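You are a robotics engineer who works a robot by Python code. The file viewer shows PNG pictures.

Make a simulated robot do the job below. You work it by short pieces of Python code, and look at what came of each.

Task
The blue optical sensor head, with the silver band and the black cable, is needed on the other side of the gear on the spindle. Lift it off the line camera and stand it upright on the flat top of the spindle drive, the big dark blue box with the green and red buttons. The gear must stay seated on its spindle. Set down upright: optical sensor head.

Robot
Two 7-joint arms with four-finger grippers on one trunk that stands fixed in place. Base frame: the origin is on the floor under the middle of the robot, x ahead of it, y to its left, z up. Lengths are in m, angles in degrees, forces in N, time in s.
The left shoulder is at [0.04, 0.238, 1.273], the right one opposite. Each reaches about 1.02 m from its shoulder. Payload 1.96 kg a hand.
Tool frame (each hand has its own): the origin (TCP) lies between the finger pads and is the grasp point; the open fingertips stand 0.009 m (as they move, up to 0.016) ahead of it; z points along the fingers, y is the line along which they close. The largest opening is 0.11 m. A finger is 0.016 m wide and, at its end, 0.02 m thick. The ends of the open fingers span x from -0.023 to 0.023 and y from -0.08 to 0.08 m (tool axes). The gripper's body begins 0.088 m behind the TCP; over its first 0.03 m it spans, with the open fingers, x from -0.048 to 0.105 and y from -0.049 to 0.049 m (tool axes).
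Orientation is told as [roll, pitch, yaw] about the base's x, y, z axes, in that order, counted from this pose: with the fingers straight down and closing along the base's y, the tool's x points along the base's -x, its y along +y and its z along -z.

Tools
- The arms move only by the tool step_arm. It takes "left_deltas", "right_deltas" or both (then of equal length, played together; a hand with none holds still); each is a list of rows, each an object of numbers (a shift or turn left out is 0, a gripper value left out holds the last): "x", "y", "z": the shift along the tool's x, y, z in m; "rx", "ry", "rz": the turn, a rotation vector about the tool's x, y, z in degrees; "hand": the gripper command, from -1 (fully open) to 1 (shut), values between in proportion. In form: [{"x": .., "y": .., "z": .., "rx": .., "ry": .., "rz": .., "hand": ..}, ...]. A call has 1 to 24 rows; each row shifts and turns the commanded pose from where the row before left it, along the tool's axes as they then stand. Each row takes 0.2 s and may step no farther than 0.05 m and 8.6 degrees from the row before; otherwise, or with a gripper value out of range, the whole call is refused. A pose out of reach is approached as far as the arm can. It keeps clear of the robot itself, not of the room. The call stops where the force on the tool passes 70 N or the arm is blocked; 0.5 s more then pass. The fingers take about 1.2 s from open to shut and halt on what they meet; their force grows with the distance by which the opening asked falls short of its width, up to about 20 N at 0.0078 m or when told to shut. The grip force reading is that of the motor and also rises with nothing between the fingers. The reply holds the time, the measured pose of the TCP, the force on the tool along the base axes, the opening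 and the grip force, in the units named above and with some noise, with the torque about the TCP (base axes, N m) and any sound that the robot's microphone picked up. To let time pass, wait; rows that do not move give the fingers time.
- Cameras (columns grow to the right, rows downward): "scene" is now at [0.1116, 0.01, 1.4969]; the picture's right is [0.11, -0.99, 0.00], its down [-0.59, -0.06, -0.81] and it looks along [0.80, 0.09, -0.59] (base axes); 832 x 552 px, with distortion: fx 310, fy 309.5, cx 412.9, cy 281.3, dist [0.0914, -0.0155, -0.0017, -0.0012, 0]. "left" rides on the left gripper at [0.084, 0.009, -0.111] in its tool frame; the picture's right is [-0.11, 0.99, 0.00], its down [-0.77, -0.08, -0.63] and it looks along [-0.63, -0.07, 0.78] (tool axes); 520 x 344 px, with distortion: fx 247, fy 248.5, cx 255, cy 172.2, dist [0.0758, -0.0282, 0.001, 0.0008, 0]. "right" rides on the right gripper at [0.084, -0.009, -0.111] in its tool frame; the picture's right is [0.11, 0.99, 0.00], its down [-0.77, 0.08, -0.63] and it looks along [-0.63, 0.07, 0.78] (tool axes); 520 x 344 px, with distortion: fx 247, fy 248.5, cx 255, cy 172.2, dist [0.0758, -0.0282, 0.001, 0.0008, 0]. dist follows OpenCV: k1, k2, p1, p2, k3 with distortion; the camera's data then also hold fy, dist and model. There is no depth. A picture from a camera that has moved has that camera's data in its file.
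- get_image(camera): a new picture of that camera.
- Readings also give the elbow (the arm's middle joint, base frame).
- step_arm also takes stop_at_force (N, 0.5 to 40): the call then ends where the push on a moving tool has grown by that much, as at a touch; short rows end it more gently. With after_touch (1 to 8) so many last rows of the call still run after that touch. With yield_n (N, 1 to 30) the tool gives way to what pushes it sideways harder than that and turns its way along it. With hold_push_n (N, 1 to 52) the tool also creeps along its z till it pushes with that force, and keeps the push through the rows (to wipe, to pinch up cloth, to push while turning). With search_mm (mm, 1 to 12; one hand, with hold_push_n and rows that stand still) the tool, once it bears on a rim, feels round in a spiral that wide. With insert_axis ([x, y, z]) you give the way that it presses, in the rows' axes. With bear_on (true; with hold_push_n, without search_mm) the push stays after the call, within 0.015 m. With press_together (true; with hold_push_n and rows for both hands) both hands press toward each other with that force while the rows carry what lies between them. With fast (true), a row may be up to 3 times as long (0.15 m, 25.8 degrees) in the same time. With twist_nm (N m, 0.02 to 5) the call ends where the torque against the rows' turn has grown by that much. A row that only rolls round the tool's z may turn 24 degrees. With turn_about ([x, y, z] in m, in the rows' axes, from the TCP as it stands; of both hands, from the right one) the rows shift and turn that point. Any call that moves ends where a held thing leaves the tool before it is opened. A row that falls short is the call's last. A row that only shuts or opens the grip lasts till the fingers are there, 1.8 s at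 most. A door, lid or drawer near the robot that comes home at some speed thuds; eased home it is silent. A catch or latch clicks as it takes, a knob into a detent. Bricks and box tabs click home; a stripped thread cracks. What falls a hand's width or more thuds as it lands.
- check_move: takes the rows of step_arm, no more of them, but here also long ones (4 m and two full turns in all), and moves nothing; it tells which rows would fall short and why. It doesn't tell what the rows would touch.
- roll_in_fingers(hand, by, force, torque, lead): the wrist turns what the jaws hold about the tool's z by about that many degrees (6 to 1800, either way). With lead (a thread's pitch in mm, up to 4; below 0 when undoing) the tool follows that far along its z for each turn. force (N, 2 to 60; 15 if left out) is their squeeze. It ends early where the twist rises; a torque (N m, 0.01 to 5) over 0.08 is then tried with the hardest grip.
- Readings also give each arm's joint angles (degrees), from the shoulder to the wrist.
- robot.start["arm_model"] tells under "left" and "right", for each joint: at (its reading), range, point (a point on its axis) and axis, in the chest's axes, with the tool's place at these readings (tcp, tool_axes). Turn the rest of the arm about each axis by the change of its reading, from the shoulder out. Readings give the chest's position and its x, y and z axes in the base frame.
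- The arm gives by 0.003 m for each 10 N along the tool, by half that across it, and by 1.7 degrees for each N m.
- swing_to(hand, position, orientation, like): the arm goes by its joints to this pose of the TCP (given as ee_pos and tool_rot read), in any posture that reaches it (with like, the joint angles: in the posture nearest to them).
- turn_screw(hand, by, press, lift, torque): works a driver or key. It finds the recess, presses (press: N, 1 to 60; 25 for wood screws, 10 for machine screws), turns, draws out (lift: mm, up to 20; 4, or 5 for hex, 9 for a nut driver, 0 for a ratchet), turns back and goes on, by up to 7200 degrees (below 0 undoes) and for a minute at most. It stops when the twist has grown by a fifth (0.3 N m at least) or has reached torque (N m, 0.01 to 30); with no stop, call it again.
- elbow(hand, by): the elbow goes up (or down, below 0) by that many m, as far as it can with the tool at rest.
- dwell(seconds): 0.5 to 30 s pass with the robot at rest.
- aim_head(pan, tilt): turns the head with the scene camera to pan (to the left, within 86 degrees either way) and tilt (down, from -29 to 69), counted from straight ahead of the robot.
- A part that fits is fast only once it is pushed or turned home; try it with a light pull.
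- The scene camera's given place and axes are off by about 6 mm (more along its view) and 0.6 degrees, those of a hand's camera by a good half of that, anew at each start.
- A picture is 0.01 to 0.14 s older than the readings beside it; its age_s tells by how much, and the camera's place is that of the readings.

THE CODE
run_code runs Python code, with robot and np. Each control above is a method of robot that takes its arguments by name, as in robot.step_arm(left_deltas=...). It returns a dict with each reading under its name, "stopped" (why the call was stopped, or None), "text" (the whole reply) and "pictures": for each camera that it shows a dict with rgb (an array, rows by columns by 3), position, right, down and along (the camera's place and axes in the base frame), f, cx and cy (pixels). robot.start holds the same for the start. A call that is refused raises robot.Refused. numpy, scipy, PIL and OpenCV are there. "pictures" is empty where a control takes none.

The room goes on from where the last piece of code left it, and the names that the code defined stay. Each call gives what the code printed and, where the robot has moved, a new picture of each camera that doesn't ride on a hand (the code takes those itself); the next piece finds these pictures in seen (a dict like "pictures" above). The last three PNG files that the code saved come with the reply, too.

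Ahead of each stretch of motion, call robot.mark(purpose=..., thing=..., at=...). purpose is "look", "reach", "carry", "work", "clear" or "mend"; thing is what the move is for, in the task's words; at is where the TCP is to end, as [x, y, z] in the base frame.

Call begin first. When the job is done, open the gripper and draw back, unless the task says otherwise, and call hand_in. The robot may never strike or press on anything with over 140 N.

Request:
begin()

```text
The code runs in /workdir/runs/start0.
clock: 0.0
left_ee_pos: [0.5908, 0.4302, 1.461]
left_tool_rot: [0.1, 0.1, 11.5]
left_contact_force: [0.4, 0.1, -0.1]
left_ft_torque: [-0.01, 0.03, -0.04]
left_grip_width: 0.1099
left_gripper_force: 0.0
left_joint angles: [134.4, 40.6, -106.5, 59.7, -141.5, 163.9, 137.2]
left_elbow: [0.2993, 0.5014, 1.5171]
right_ee_pos: [0.4292, -0.123, 1.3513]
right_tool_rot: [0.1, 0.0, 11.4]
right_contact_force: [0.0, 0.0, -1.0]
right_ft_torque: [-0.01, 0.0, -0.01]
right_grip_width: 0.11
right_gripper_force: 0.0
right_joint angles: [125.0, 33.0, -85.8, 110.6, -97.4, 124.8, -153.0]
right_elbow: [0.3581, -0.4501, 1.5006]
chest position: [-0.0009, 0.0009, 1.2738]
chest axes: [[1.0, 0.0, 0.0], [0.0, 1.0, 0.0], [0.0, 0.0, 1.0]]
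head pan, tilt: [6.2, 36.2]
at 0 s; pictures: scene
```

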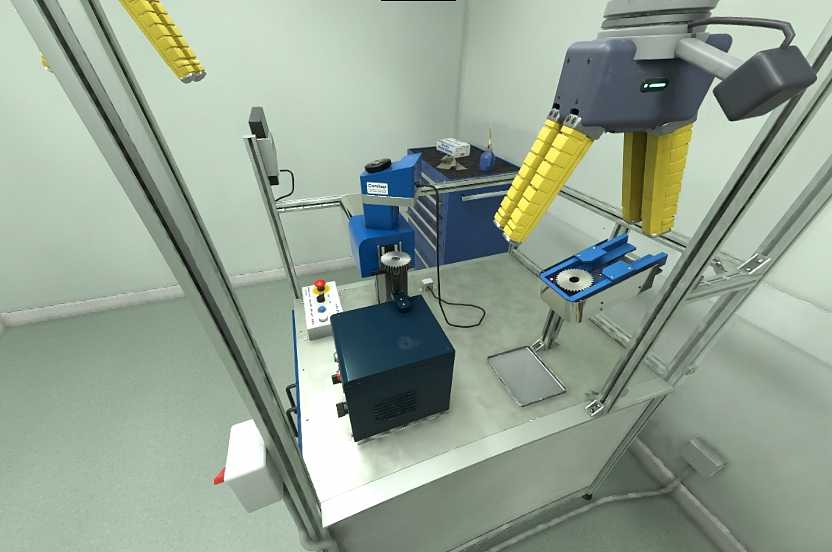

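```python
from PIL import Image
import cv2
print(robot.start.keys())
print(robot.start['arm_model'])
p=robot.start['pictures']['scene']
print({k:v for k,v in p.items() if k!='rgb'})
def crop(p,box,s,name):
    im=Image.fromarray(p['rgb']).crop(box); im=im.resize((int(im.width*s),int(im.height*s)),Image.LANCZOS); im.save(name)
crop(p,(290,120,520,460),4,'a.png')
L=robot.get_image(camera='left');R=robot.get_image(camera='right')
print(L.keys())
for n,q in (('left',L),('right',R)):
    pp=q['pictures'][n]
    print({k:v for k,v in pp.items() if k!='rgb'})
    crop(pp,(0,0,520,344),2,n+'.png')
```

```text
dict_keys(['stopped', 'text', 'clock', 'left_ee_pos', 'left_tool_rot', 'left_contact_force', 'left_ft_torque', 'left_grip_width', 'left_gripper_force', 'left_joint angles', 'left_elbow', 'right_ee_pos', 'right_tool_rot', 'right_contact_force', 'right_ft_torque', 'right_grip_width', 'right_gripper_force', 'right_joint angles', 'right_elbow', 'chest position', 'chest axes', 'head pan, tilt', 'pictures', 'arm_model'])
{'left': {'at': [134.45, 40.63, -106.52, 59.73, -141.45, 163.86, 137.2], 'range': [[-66.0, 170.0], [-23.0, 147.0], [-147.0, 147.0], [2.0, 144.0], [-164.0, 164.0], [-164.0, 164.0], [-172.0, 172.0]], 'point': [[0.04, 0.1611, 0.0], [0.04, 0.2383, 0.0], [0.1119, 0.3248, 0.0706], [0.3011, 0.5024, 0.2429], [0.397, 0.5001, 0.3059], [0.5909, 0.43, 0.4157], [0.5909, 0.43, 0.3607]], 'axis': [[0.0, -1.0, 0.0], [-0.7003, 0.0, 0.7139], [-0.5418, -0.6512, -0.5315], [0.5392, 0.2158, -0.8141], [-0.83, 0.3001, -0.4702], [-0.7032, 0.5054, 0.5001], [-0.0001, 0.0, 1.0]], 'slides': [False, False, False, False, False, False, False], 'tcp': [0.5909, 0.43, 0.1879], 'tool_axes': [[-0.9799, -0.1993, -0.0001], [-0.1993, 0.9799, 0.0], [0.0001, 0.0, -1.0]]}, 'right': {'at': [125.04, 32.97,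 -85.75, 110.61, -97.44, 124.79, -152.97], 'range': [[-66.0, 170.0], [-23.0, 147.0], [-147.0, 147.0], [2.0, 144.0], [-164.0, 164.0], [-164.0, 164.0], [-172.0, 172.0]], 'point': [[0.04, -0.1611, 0.0], [0.04, -0.2383, 0.0], [0.1312, -0.3106, 0.064], [0.3572, -0.4515, 0.2255], [0.398, -0.3514, 0.2644], [0.4293, -0.1238, 0.3062], [0.4293, -0.1237, 0.2512]], 'axis': [[0.0, -1.0, 0.0], [0.5742, 0.0, -0.8187], [0.6869, -0.5442, 0.4817], [-0.6056, -0.0621, 0.7933], [0.1343, 0.9746, 0.1789], [-0.5384, 0.679, -0.4991], [-0.0003, 0.0013, -1.0]], 'slides': [False, False, False, False, False, False, False], 'tcp': [0.4293, -0.1235, 0.0783], 'tool_axes': [[-0.9803, -0.1977, 0.0001], [-0.1977, 0.9803, 0.0014], [-0.0003, 0.0013, -1.0]]}}
{'position': array([0.1116, 0.01  , 1.4969]), 'right': array([ 0.1085, -0.9941,  0.    ]), 'down': array([-0.5869, -0.0641, -0.8071]), 'along': array([ 0.8024,  0.0876, -0.5904]), 'f': 310.0, 'cx': 412.9, 'cy': 281.3, 'fy': 309.5, 'dist': array([ 0.0914, -0.0155, -0.0017, -0.0012,  0.    ]), 'model': 'radial', 'age_s': 0.096}
dict_keys(['stopped', 'text', 'taken', 'pictures'])
{'position': array([0.5079, 0.4228, 1.5721]), 'right': array([-0.0937,  0.9956, -0.0011]), 'down': array([0.7737, 0.0735, 0.6294]), 'along': array([ 0.6267,  0.0582, -0.7771]), 'f': 247.0, 'cx': 255.0, 'cy': 172.2, 'fy': 248.5, 'dist': array([ 0.0758, -0.0282,  0.001 ,  0.0008,  0.    ]), 'model': 'radial', 'age_s': 0.114}
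{'position': array([ 0.3485, -0.1493,  1.4628]), 'right': array([-0.3018,  0.9534,  0.0016]), 'down': array([0.741 , 0.2335, 0.6296]), 'along': array([ 0.5999,  0.1911, -0.7769]), 'f': 247.0, 'cx': 255.0, 'cy': 172.2, 'fy': 248.5, 'dist': array([ 0.0758, -0.0282,  0.001 ,  0.0008,  0.    ]), 'model': 'radial', 'age_s': 0.102}
at 0 s; pictures: a.png, left.png, right.png
```

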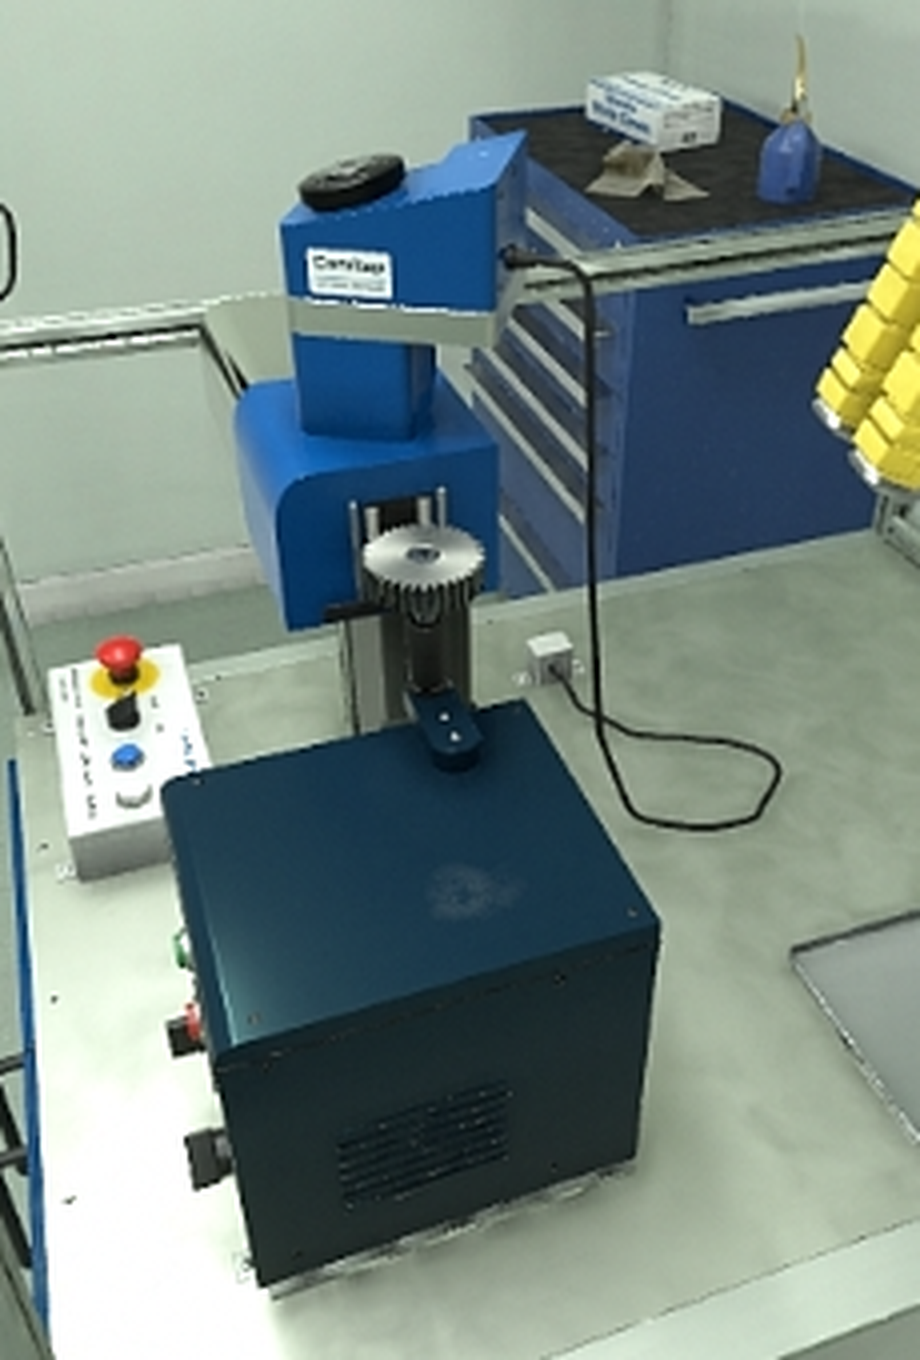

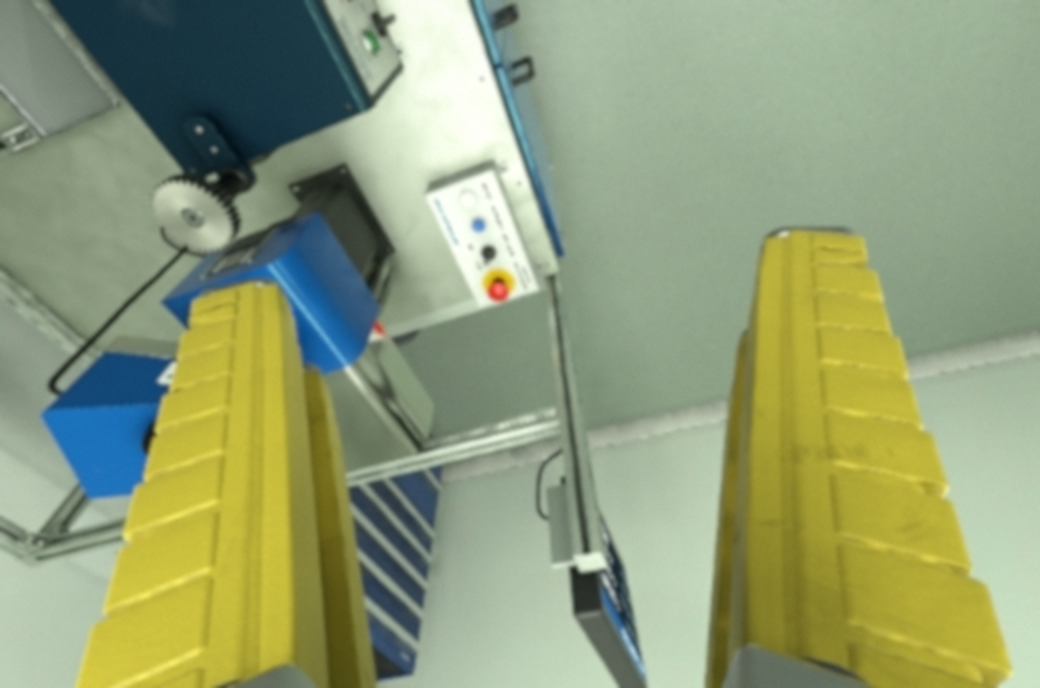

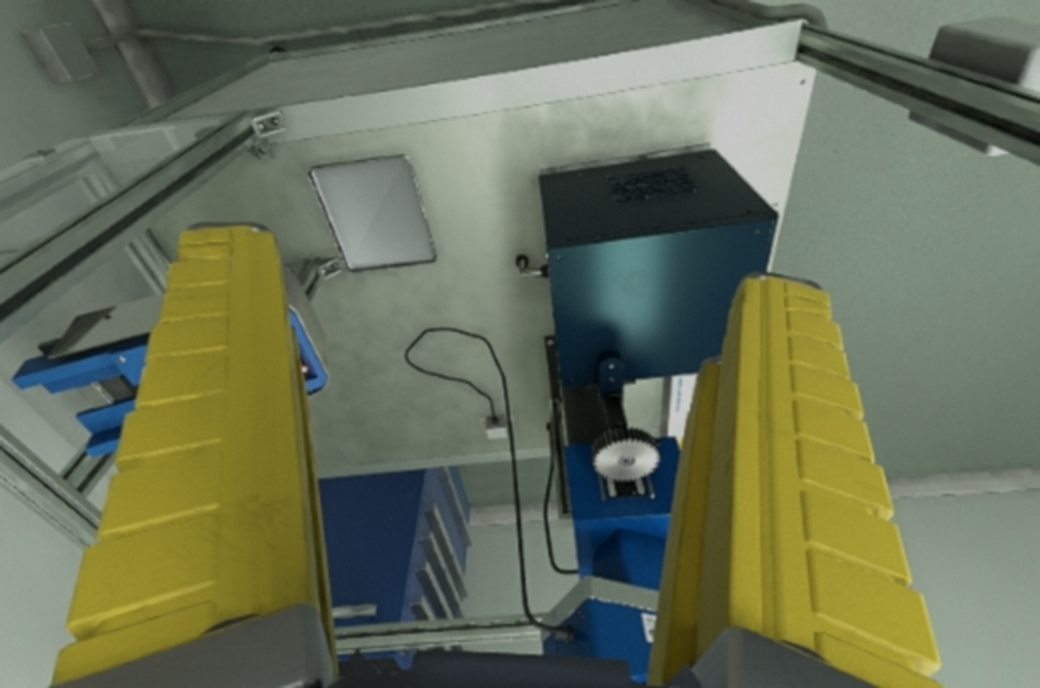

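```python
S0=p; L0=L['pictures']['left']; R0=R['pictures']['right']
from PIL import ImageDraw
def gcrop(p,box,s,name,step=10,pts=None,gamma=1.0,ret=False):
    a=p['rgb']
    if gamma!=1: a=(255*(a/255.)**gamma).astype(np.uint8)
    im=Image.fromarray(a).crop(box); im=im.resize((int(im.width*s),int(im.height*s)),Image.BICUBIC)
    d=ImageDraw.Draw(im)
    for x in range((box[0]//step+1)*step,box[2],step):
        X=(x-box[0]+.5)*s; d.line([(X,0),(X,8)],fill='red'); d.text((X+2,8),str(x),fill='red')
        for y in range((box[1]//step+1)*step,box[3],step):
            Y=(y-box[1]+.5)*s; d.point([(X,Y),(X+1,Y),(X-1,Y),(X,Y+1),(X,Y-1)],fill='red')
    for y in range((box[1]//step+1)*step,box[3],step):
        Y=(y-box[1]+.5)*s; d.line([(0,Y),(8,Y)],fill='red'); d.text((10,Y-5),str(y),fill='red')
    if pts is not None:
        for u,v in pts:
            X=(u-box[0]+.5)*s;Y=(v-box[1]+.5)*s; d.ellipse([X-3,Y-3,X+3,Y+3],outline='magenta')
    if ret: return im
    im.save(name)
def K(p): return np.array([[p['f'],0,p['cx']],[0,p['fy'],p['cy']],[0,0,1.]])
def Rm(p): return np.array([p['right'],p['down'],p['along']])
def ray(p,uv):
    x=cv2.undistortPoints(np.array([[uv]],float),K(p),np.array(p['dist']))[0,0]
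    d=Rm(p).T@np.array([x[0],x[1],1]); return np.array(p['position']),d/np.linalg.norm(d)
def proj(p,P):
    P=np.atleast_2d(np.array(P,float)); c=(P-p['position'])@Rm(p).T
    return cv2.projectPoints(c,np.zeros(3),np.zeros(3),K(p),np.array(p['dist']))[0][:,0]
def tri(*obs):
    A=np.zeros((3,3));b=np.zeros(3)
    for p,uv in obs:
        o,d=ray(p,uv);M=np.eye(3)-np.outer(d,d);A+=M;b+=M@o
    X=np.linalg.solve(A,b)
    return X.round(4),[ (proj(p,X)[0]-uv).round(1) for p,uv in obs]
def atz(p,uv,z):
    o,d=ray(p,uv); return (o+d*(z-o[2])/d[2]).round(4)
gcrop(S0,(335,140,455,290),8,'a.png')
gcrop(L0,(0,40,220,270),5,'b.png')
gcrop(R0,(250,160,380,344),6,'c.png',gamma=.7)
```

```text
at 0 s; pictures: a.png, b.png, c.png
```

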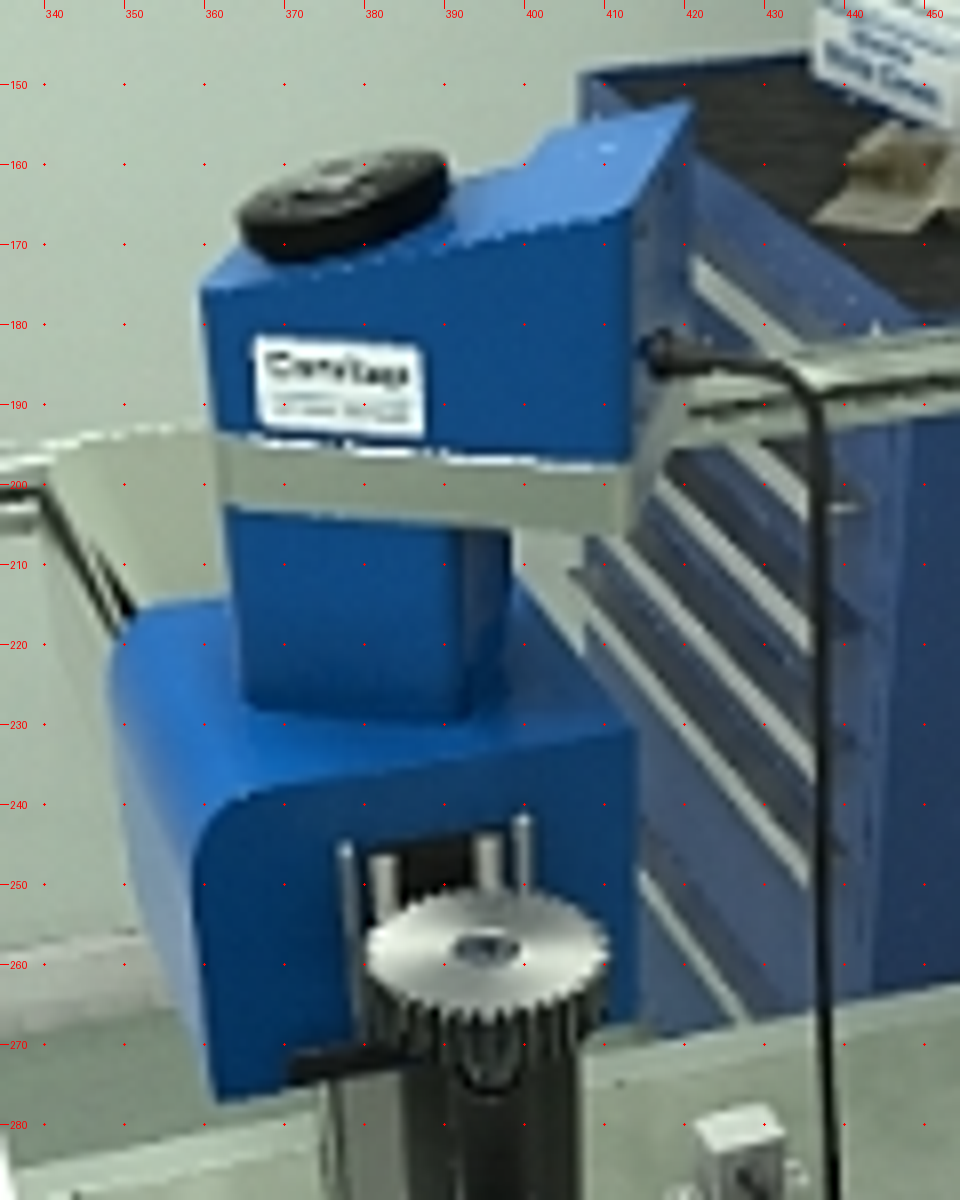

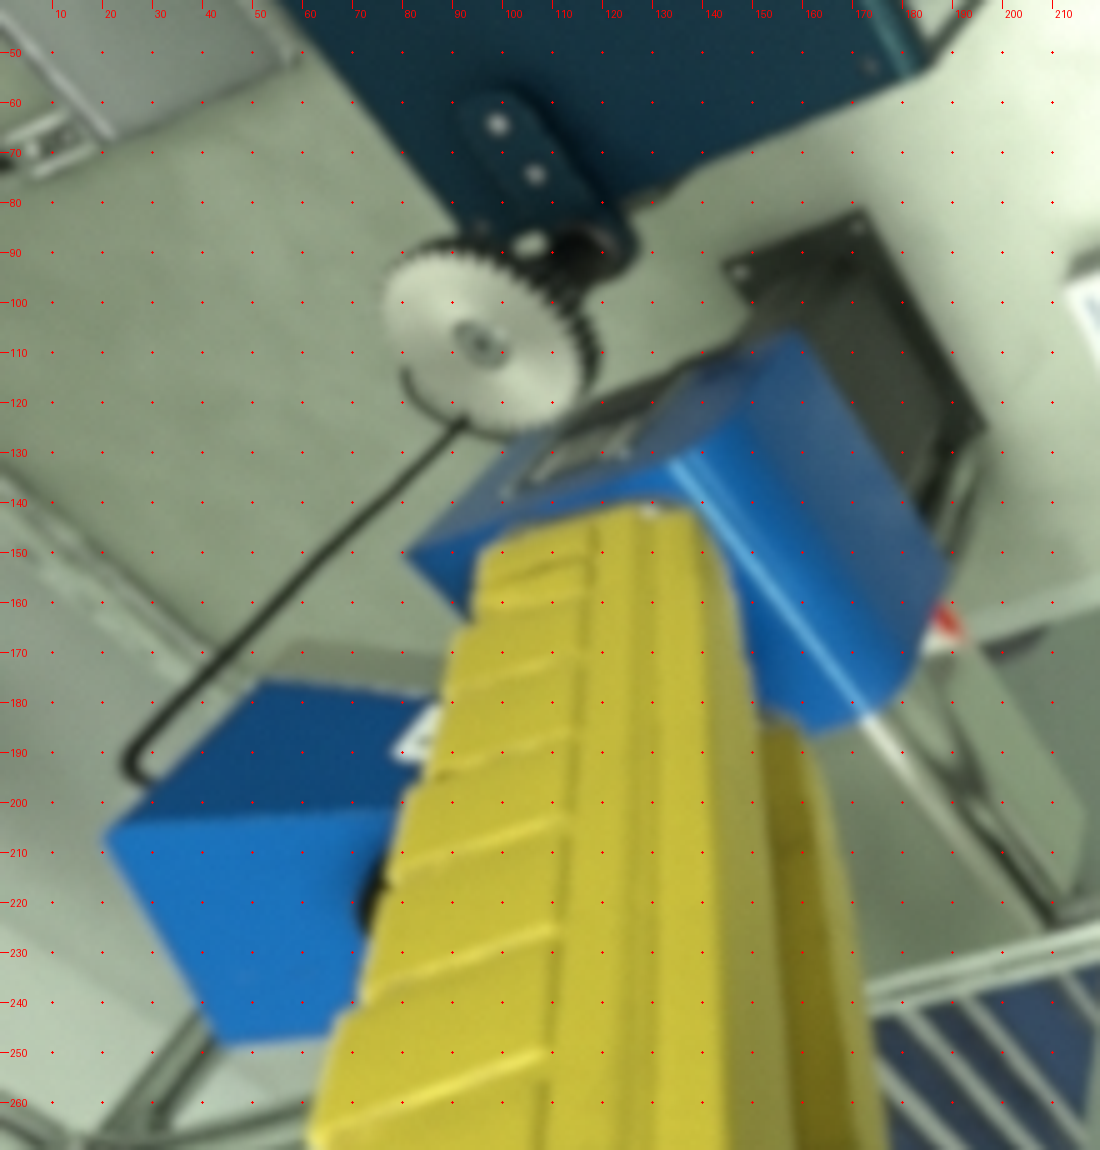

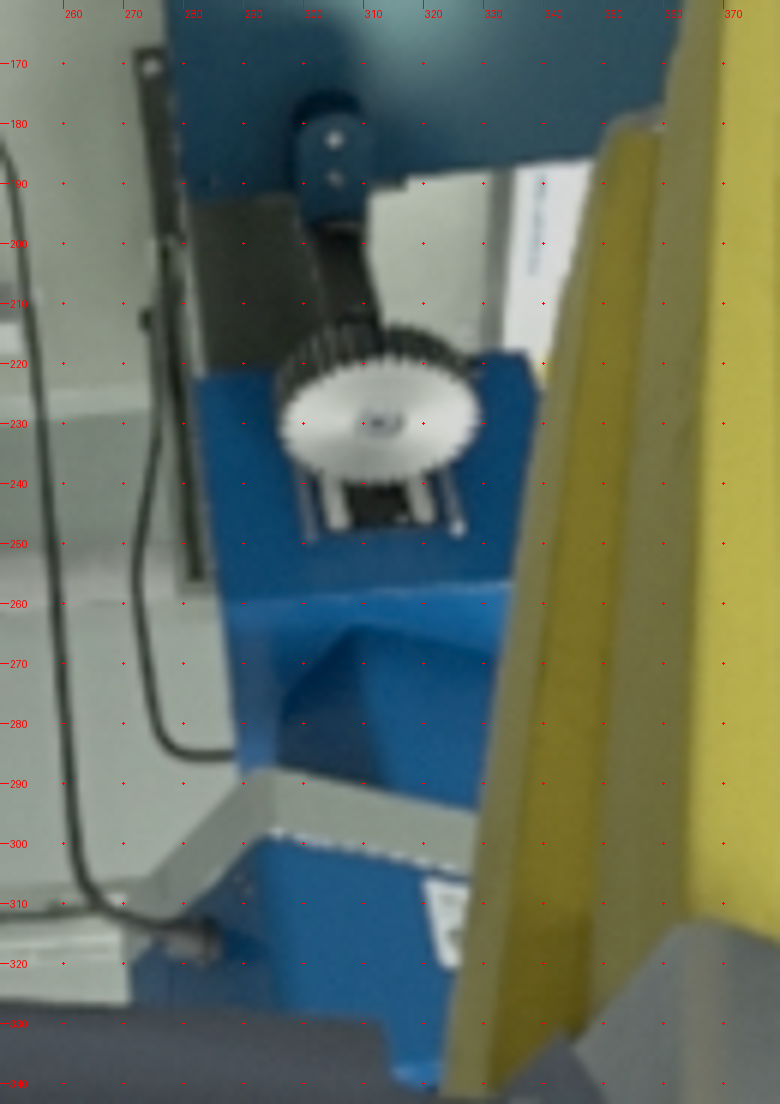

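```python
print('gear',tri((S0,(395.3,257.8)),(L0,(96,108.3)),(R0,(313,229.7))))
print('screw1',tri((S0,(403.2,304)),(L0,(99,64.2)),(R0,(305.2,182.7))))
print('screw2',tri((S0,(400.7,298.8)),(L0,(106.5,74.3)),(R0,(305.2,189))))
print('head top near right',tri((S0,(413.3,165.8)),(L0,(20.5,206))))
print('head top far right',tri((S0,(420.8,152)),(L0,(44,249))))
print('band top near right',tri((S0,(413,197.5)),(L0,(52,175.5)),(R0,(294,298.5))))
print('band bot near right',tri((S0,(412.5,206.3)),(L0,(58.5,167.5)),(R0,(293,287.5))))
print('linecam corner',tri((S0,(413.8,230.3)),(L0,(80,150)),(R0,(286.5,260))))
print('foot near right',tri((S0,(393,229.5)),(R0,(309,263.7))))
print('label tr',tri((S0,(387.3,182.7)),(L0,(77.5,191)),(R0,(323,320.5))))
print('label br',tri((S0,(387.5,194)),(L0,(86,180.5)),(R0,(320,306))))
print('gland',tri((S0,(416,183.7)),(R0,(285,316.5))))
gcrop(S0,(320,270,500,450),6,'a.png',gamma=.7)
gcrop(L0,(0,0,220,110),5,'b.png',gamma=.7)
gcrop(R0,(190,60,410,230),5,'c.png',gamma=.7)
```

```text
gear (array([0.759 , 0.1239, 1.0916]), [array([ 0.2, -0.7]), array([ 0.7, -0.7]), array([-0.2, -0.1])])
screw1 (array([0.7068, 0.0986, 0.9891]), [array([ 0.4, -1.1]), array([ 0.8, -0.5]), array([-0.1, -0.6])])
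screw2 (array([0.7272, 0.108 , 0.9885]), [array([ 0.4, -1. ]), array([ 0.7, -0.5]), array([-0.1, -0.5])])
head top near right (array([0.8334, 0.0867, 1.2912]), [array([ 0.5, -1. ]), array([ 1.4, -1.2])])
head top far right (array([0.9428, 0.0793, 1.294 ]), [array([ 0.5, -1.2]), array([ 1.5, -1.5])])
band top near right (array([0.8324, 0.0885, 1.219 ]), [array([-0.1, -1. ]), array([ 0.7, -0.8]), array([-0.4, -0.5])])
band bot near right (array([0.8301, 0.0886, 1.198 ]), [array([ 0.3, -1.1]), array([ 1., -1.]), array([-0.2, -0.3])])
linecam corner (array([0.8395, 0.086 , 1.1286]), [array([ 0.4, -0.8]), array([ 0.7, -0.4]), array([ 0.1, -0.4])])
foot near right (array([0.8343, 0.1414, 1.1298]), [array([-0.2, -0.6]), array([-0.2, -0.7])])
label tr (array([0.8338, 0.1482, 1.2516]), [array([ 0.4, -1.2]), array([ 1.1, -1. ]), array([-0.1, -0.5])])
label br (array([0.8336, 0.1485, 1.2247]), [array([ 0.7, -1.1]), array([ 1.2, -0.9]), array([ 0.2, -0.4])])
gland (array([0.8803, 0.0863, 1.2346]), [array([-0.1, -0.6]), array([-0.1, -0.7])])
at 0 s; pictures: a.png, b.png, c.png
```

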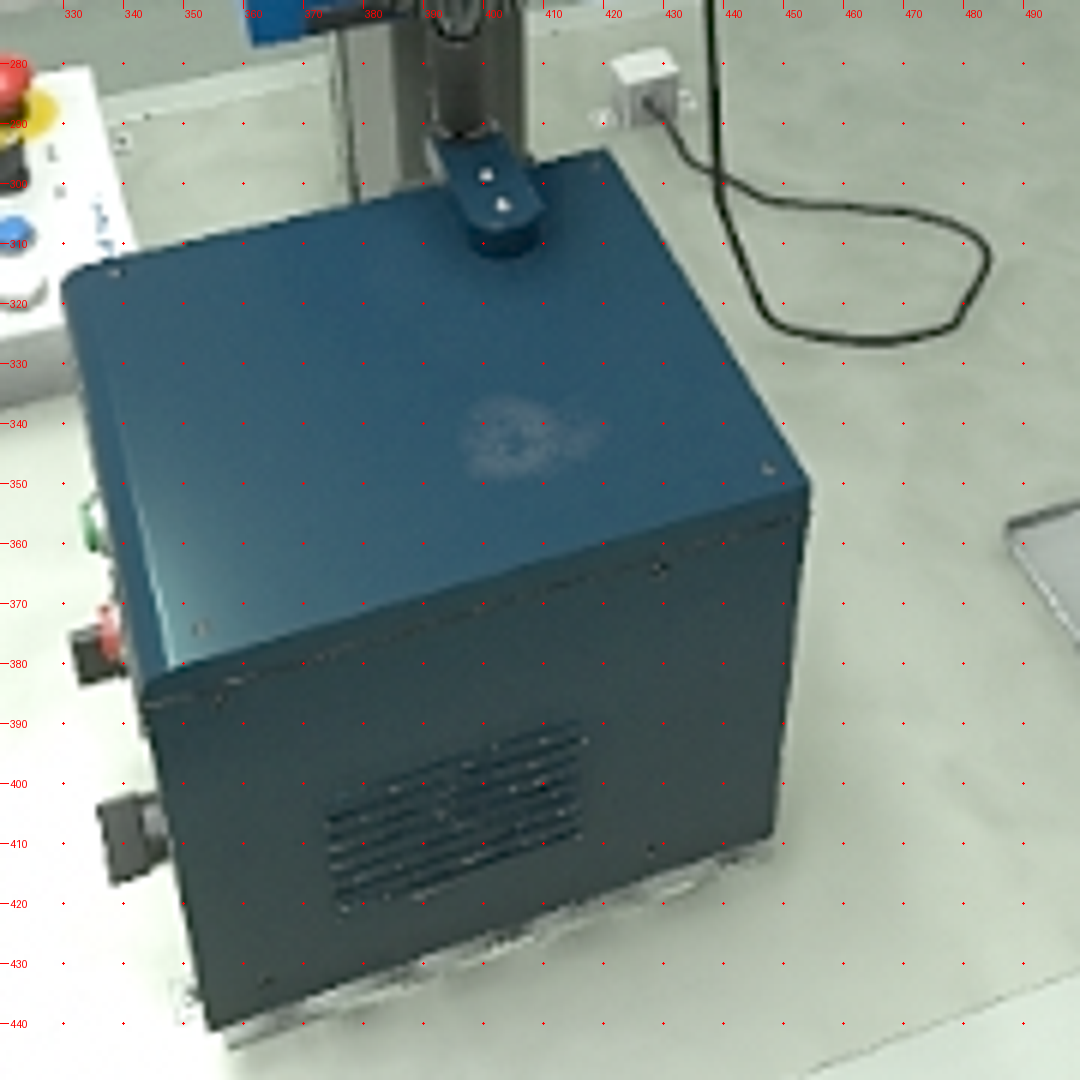

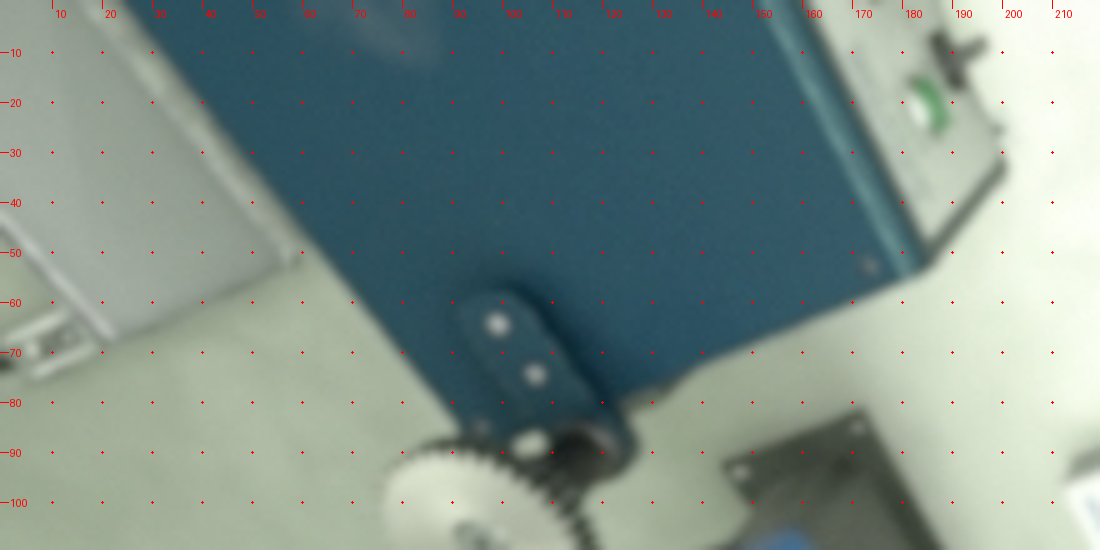

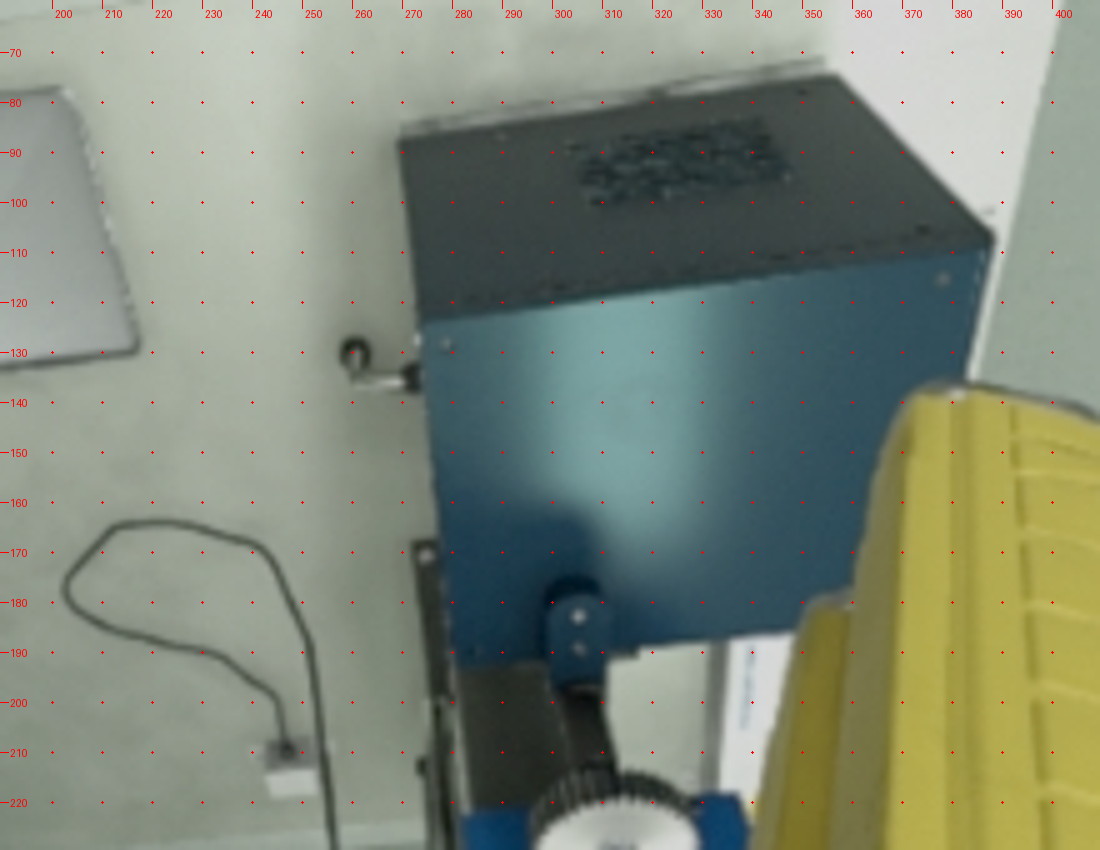

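```python
print('scr NR',tri((S0,(447.5,347.5)),(R0,(279,128.3))))
print('scr NL',tri((S0,(353.2,374.2)),(R0,(378.2,115.2))))
print('scr FL',tri((S0,(338.6,314.7)),(L0,(173.7,52.7))))
print('scr FR',tri((S0,(418.8,297)),(L0,(96,85)),(R0,(285,189.7))))
print('corner NR',tri((S0,(454.3,349.7)),(R0,(273.5,124.3))))
print('bottom NR',tri((S0,(448.3,408.5)),(R0,(269,88))))
print('cable end',tri((S0,(427.5,286.5)),(R0,(247,209.3))))
print('cable loop',tri((S0,(484.3,312)),(R0,(202.5,177.5))))
def atx(p,uv,x):
    o,d=ray(p,uv); return (o+d*(x-o[0])/d[0]).round(4)
for n,uv in dict(topL=(359.5,175.5),topR=(413.3,165.8),bandTL=(361.5,194),bandBL=(362.3,202.5),footL=(365,227.5),footR=(393,229.5),neckR=(392,205.3)).items(): print(n,atx(S0,uv,.834))
for n,uv in dict(knob=(377,161.5),knobL=(364,166),knobR=(391,161)).items(): print(n,atx(S0,uv,.875),atx(S0,uv,.888))
print('foot far right',tri((S0,(398,224)),(R0,(296,279))), atz(S0,(398,223),1.129),atz(R0,(296,279),1.129))
print('band far right top',atz(S0,(420,184),1.219),atz(R0,(271,316),1.219))
crop(S0,(0,0,832,552),2,'a.png')
gcrop(S0,(350,145,440,240),12,'b.png',gamma=.7)
gcrop(R0,(260,250,340,344),12,'c.png',gamma=.6)
```

```text
scr NR (array([ 0.5943, -0.0146,  0.9647]), [array([-0.4, -0.5]), array([-0.3, -0.6])])
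scr NL (array([0.5019, 0.1765, 0.9655]), [array([-0.5, -0.8]), array([-0.4, -0.7])])
scr FL (array([0.6707, 0.2568, 0.9684]), [array([ 0.6, -0.5]), array([ 0.6, -0.6])])
scr FR (array([0.7619, 0.0659, 0.9699]), [array([-0.4, -0.9]), array([ 0.4, -0.7]), array([-0.7, -0.4])])
corner NR (array([ 0.5885, -0.0298,  0.9655]), [array([-0.4, -0.4]), array([-0.3, -0.5])])
bottom NR (array([ 0.5916, -0.0297,  0.7366]), [array([-0.8, -0.9]), array([-0.6, -0.9])])
cable end (array([1.1178, 0.0595, 0.734 ]), [array([0.1, 0.2]), array([0.1, 0.2])])
cable loop (array([ 1.0027, -0.1573,  0.7238]), [array([-0.6, -0.7]), array([-0.5, -0.7])])
topL [0.834  0.2145 1.2625]
topR [0.834  0.0879 1.2888]
bandTL [0.834  0.2145 1.2186]
bandBL [0.834  0.2148 1.1973]
footL [0.834  0.2147 1.1297]
footR [0.834  0.1409 1.1283]
neckR [0.834  0.1407 1.1938]
knob [0.875  0.1796 1.2837] [0.888  0.1825 1.2801]
knobL [0.875  0.2124 1.2722] [0.888  0.2158 1.2683]
knobR [0.875  0.1456 1.2861] [0.888  0.148  1.2825]
foot far right (array([0.9157, 0.1426, 1.1161]), [array([-0.8, -3.7]), array([-0.8, -4.4])]) [0.8718 0.1333 1.129 ] [0.9137 0.1421 1.129 ]
band far right top [0.9205 0.0795 1.219 ] [0.9278 0.0728 1.219 ]
at 0 s; pictures: a.png, b.png, c.png
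```

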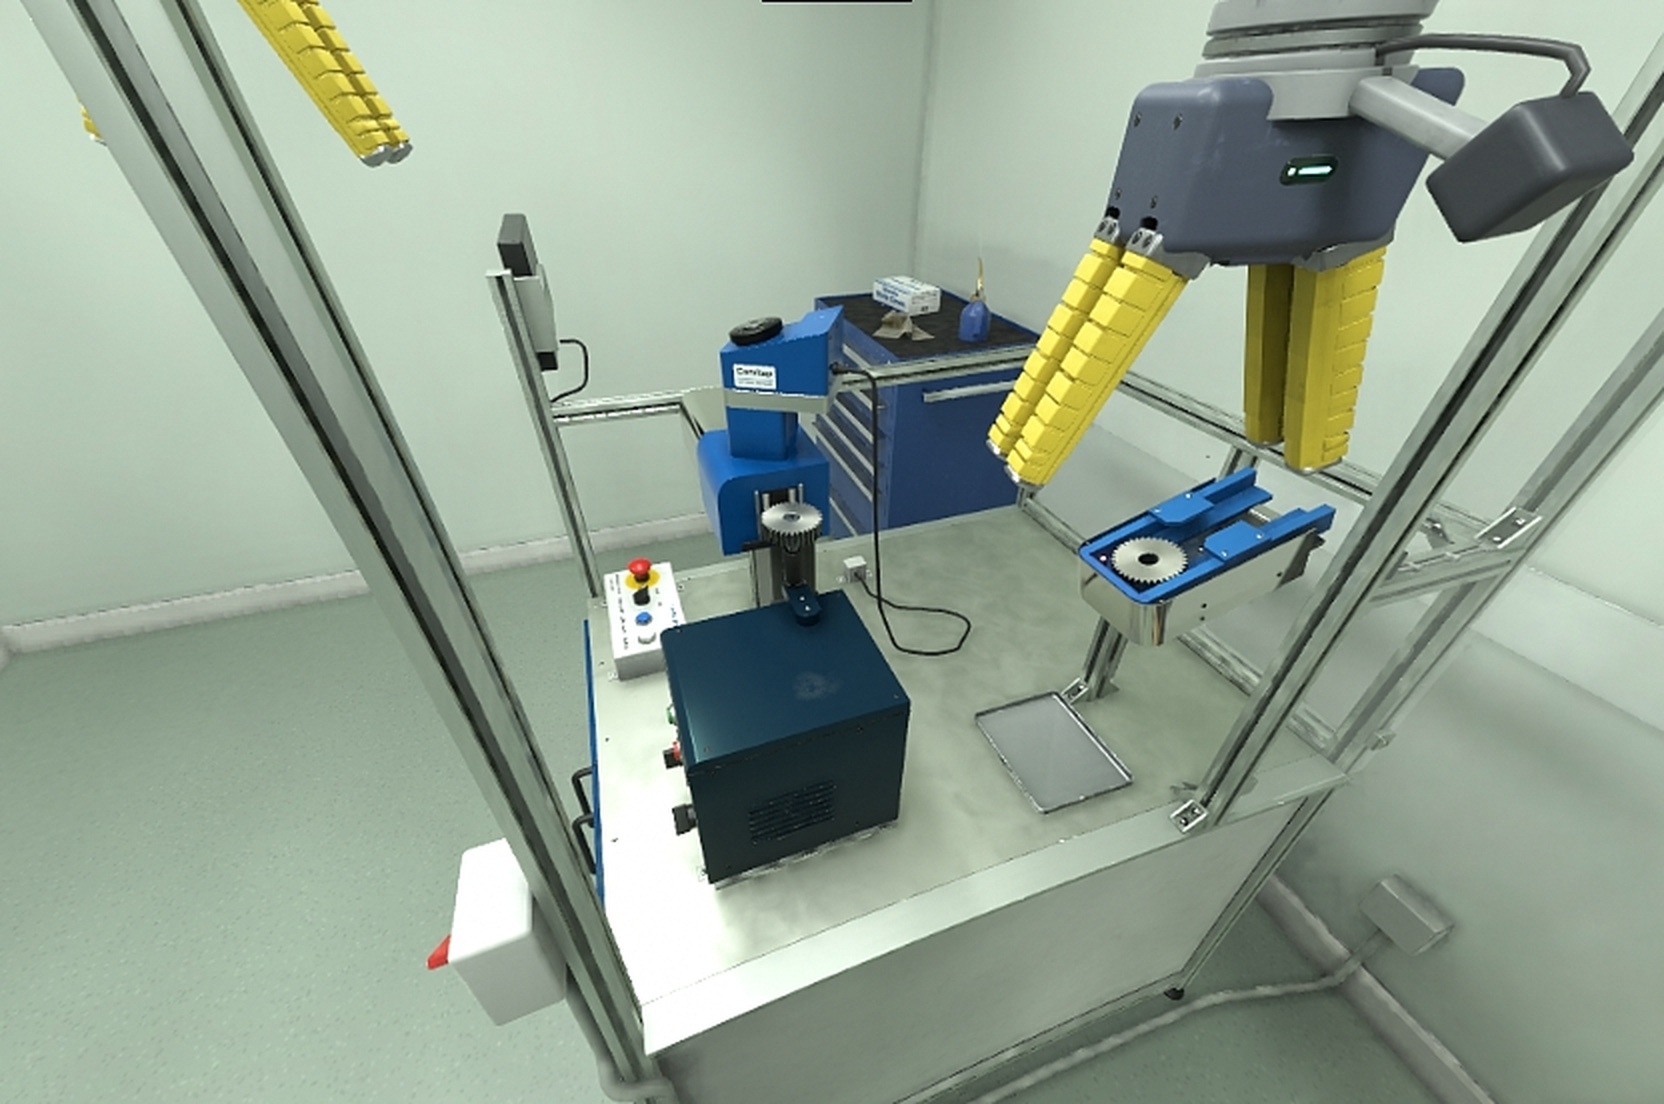

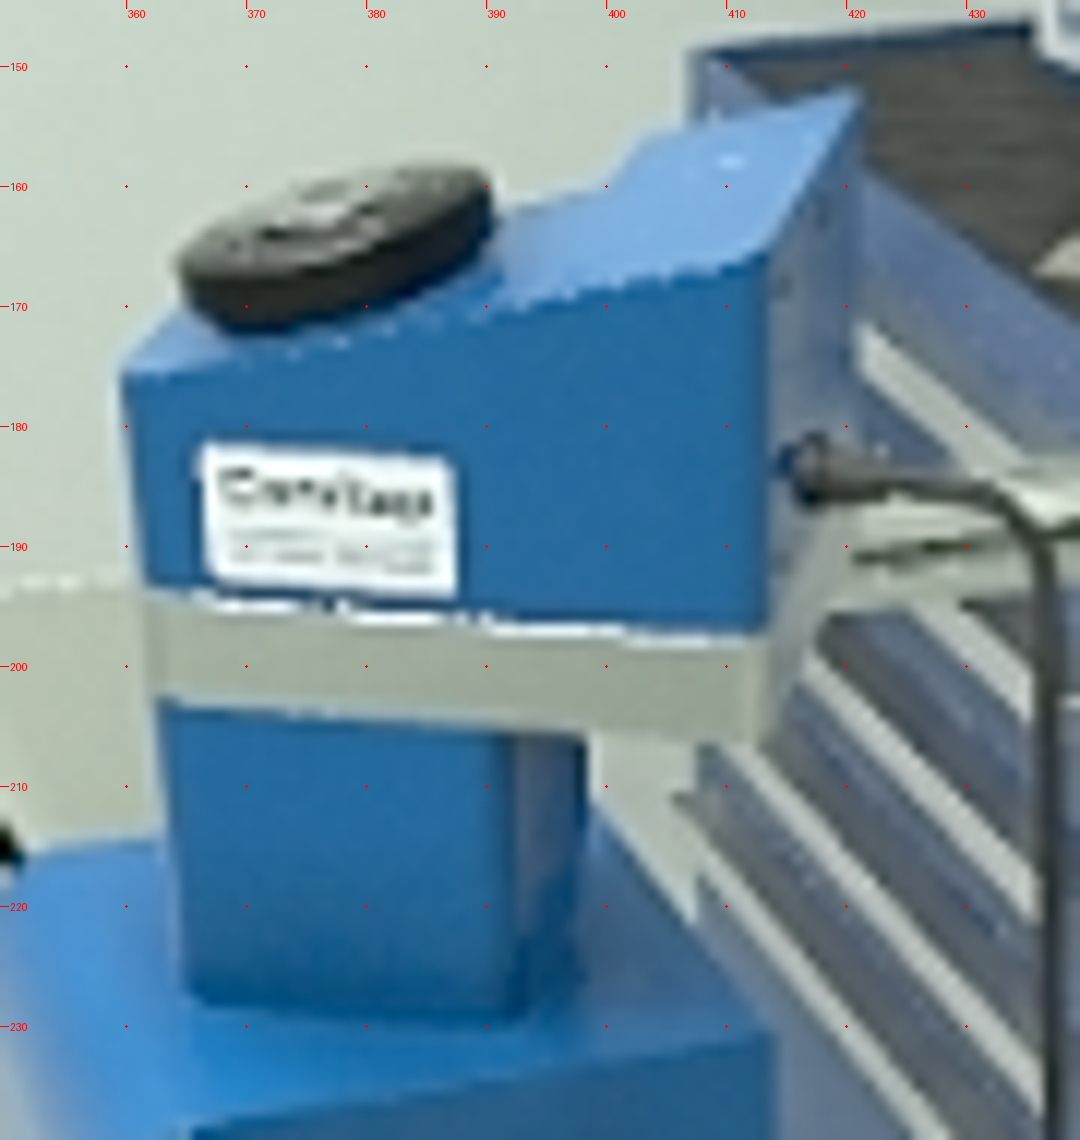

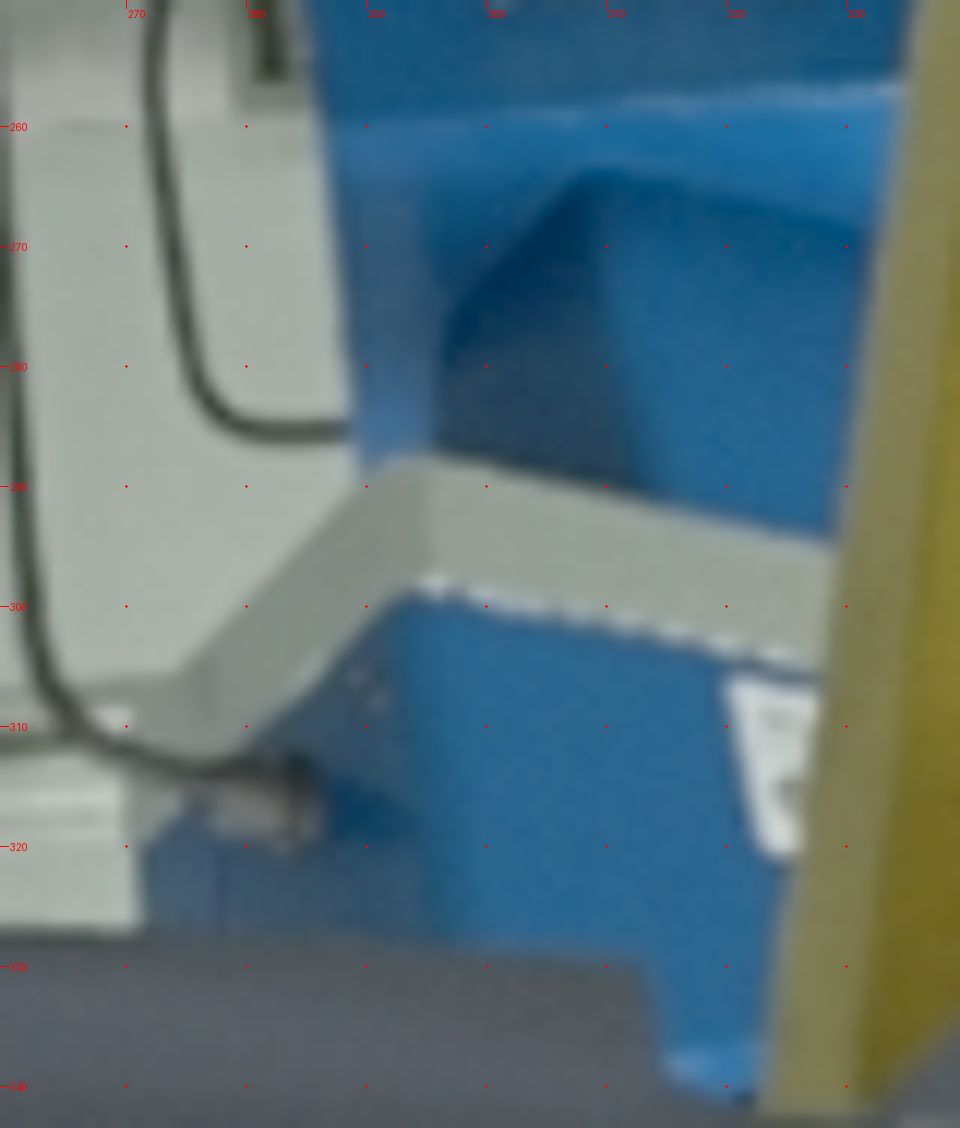

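```python
gcrop(S0,(480,0,832,260),4,'a.png',step=20)
gcrop(R0,(0,0,520,344),3,'b.png',step=20)
gcrop(S0,(200,330,420,552),5,'c.png',step=20)
```

```text
at 0 s; pictures: a.png, b.png, c.png
```

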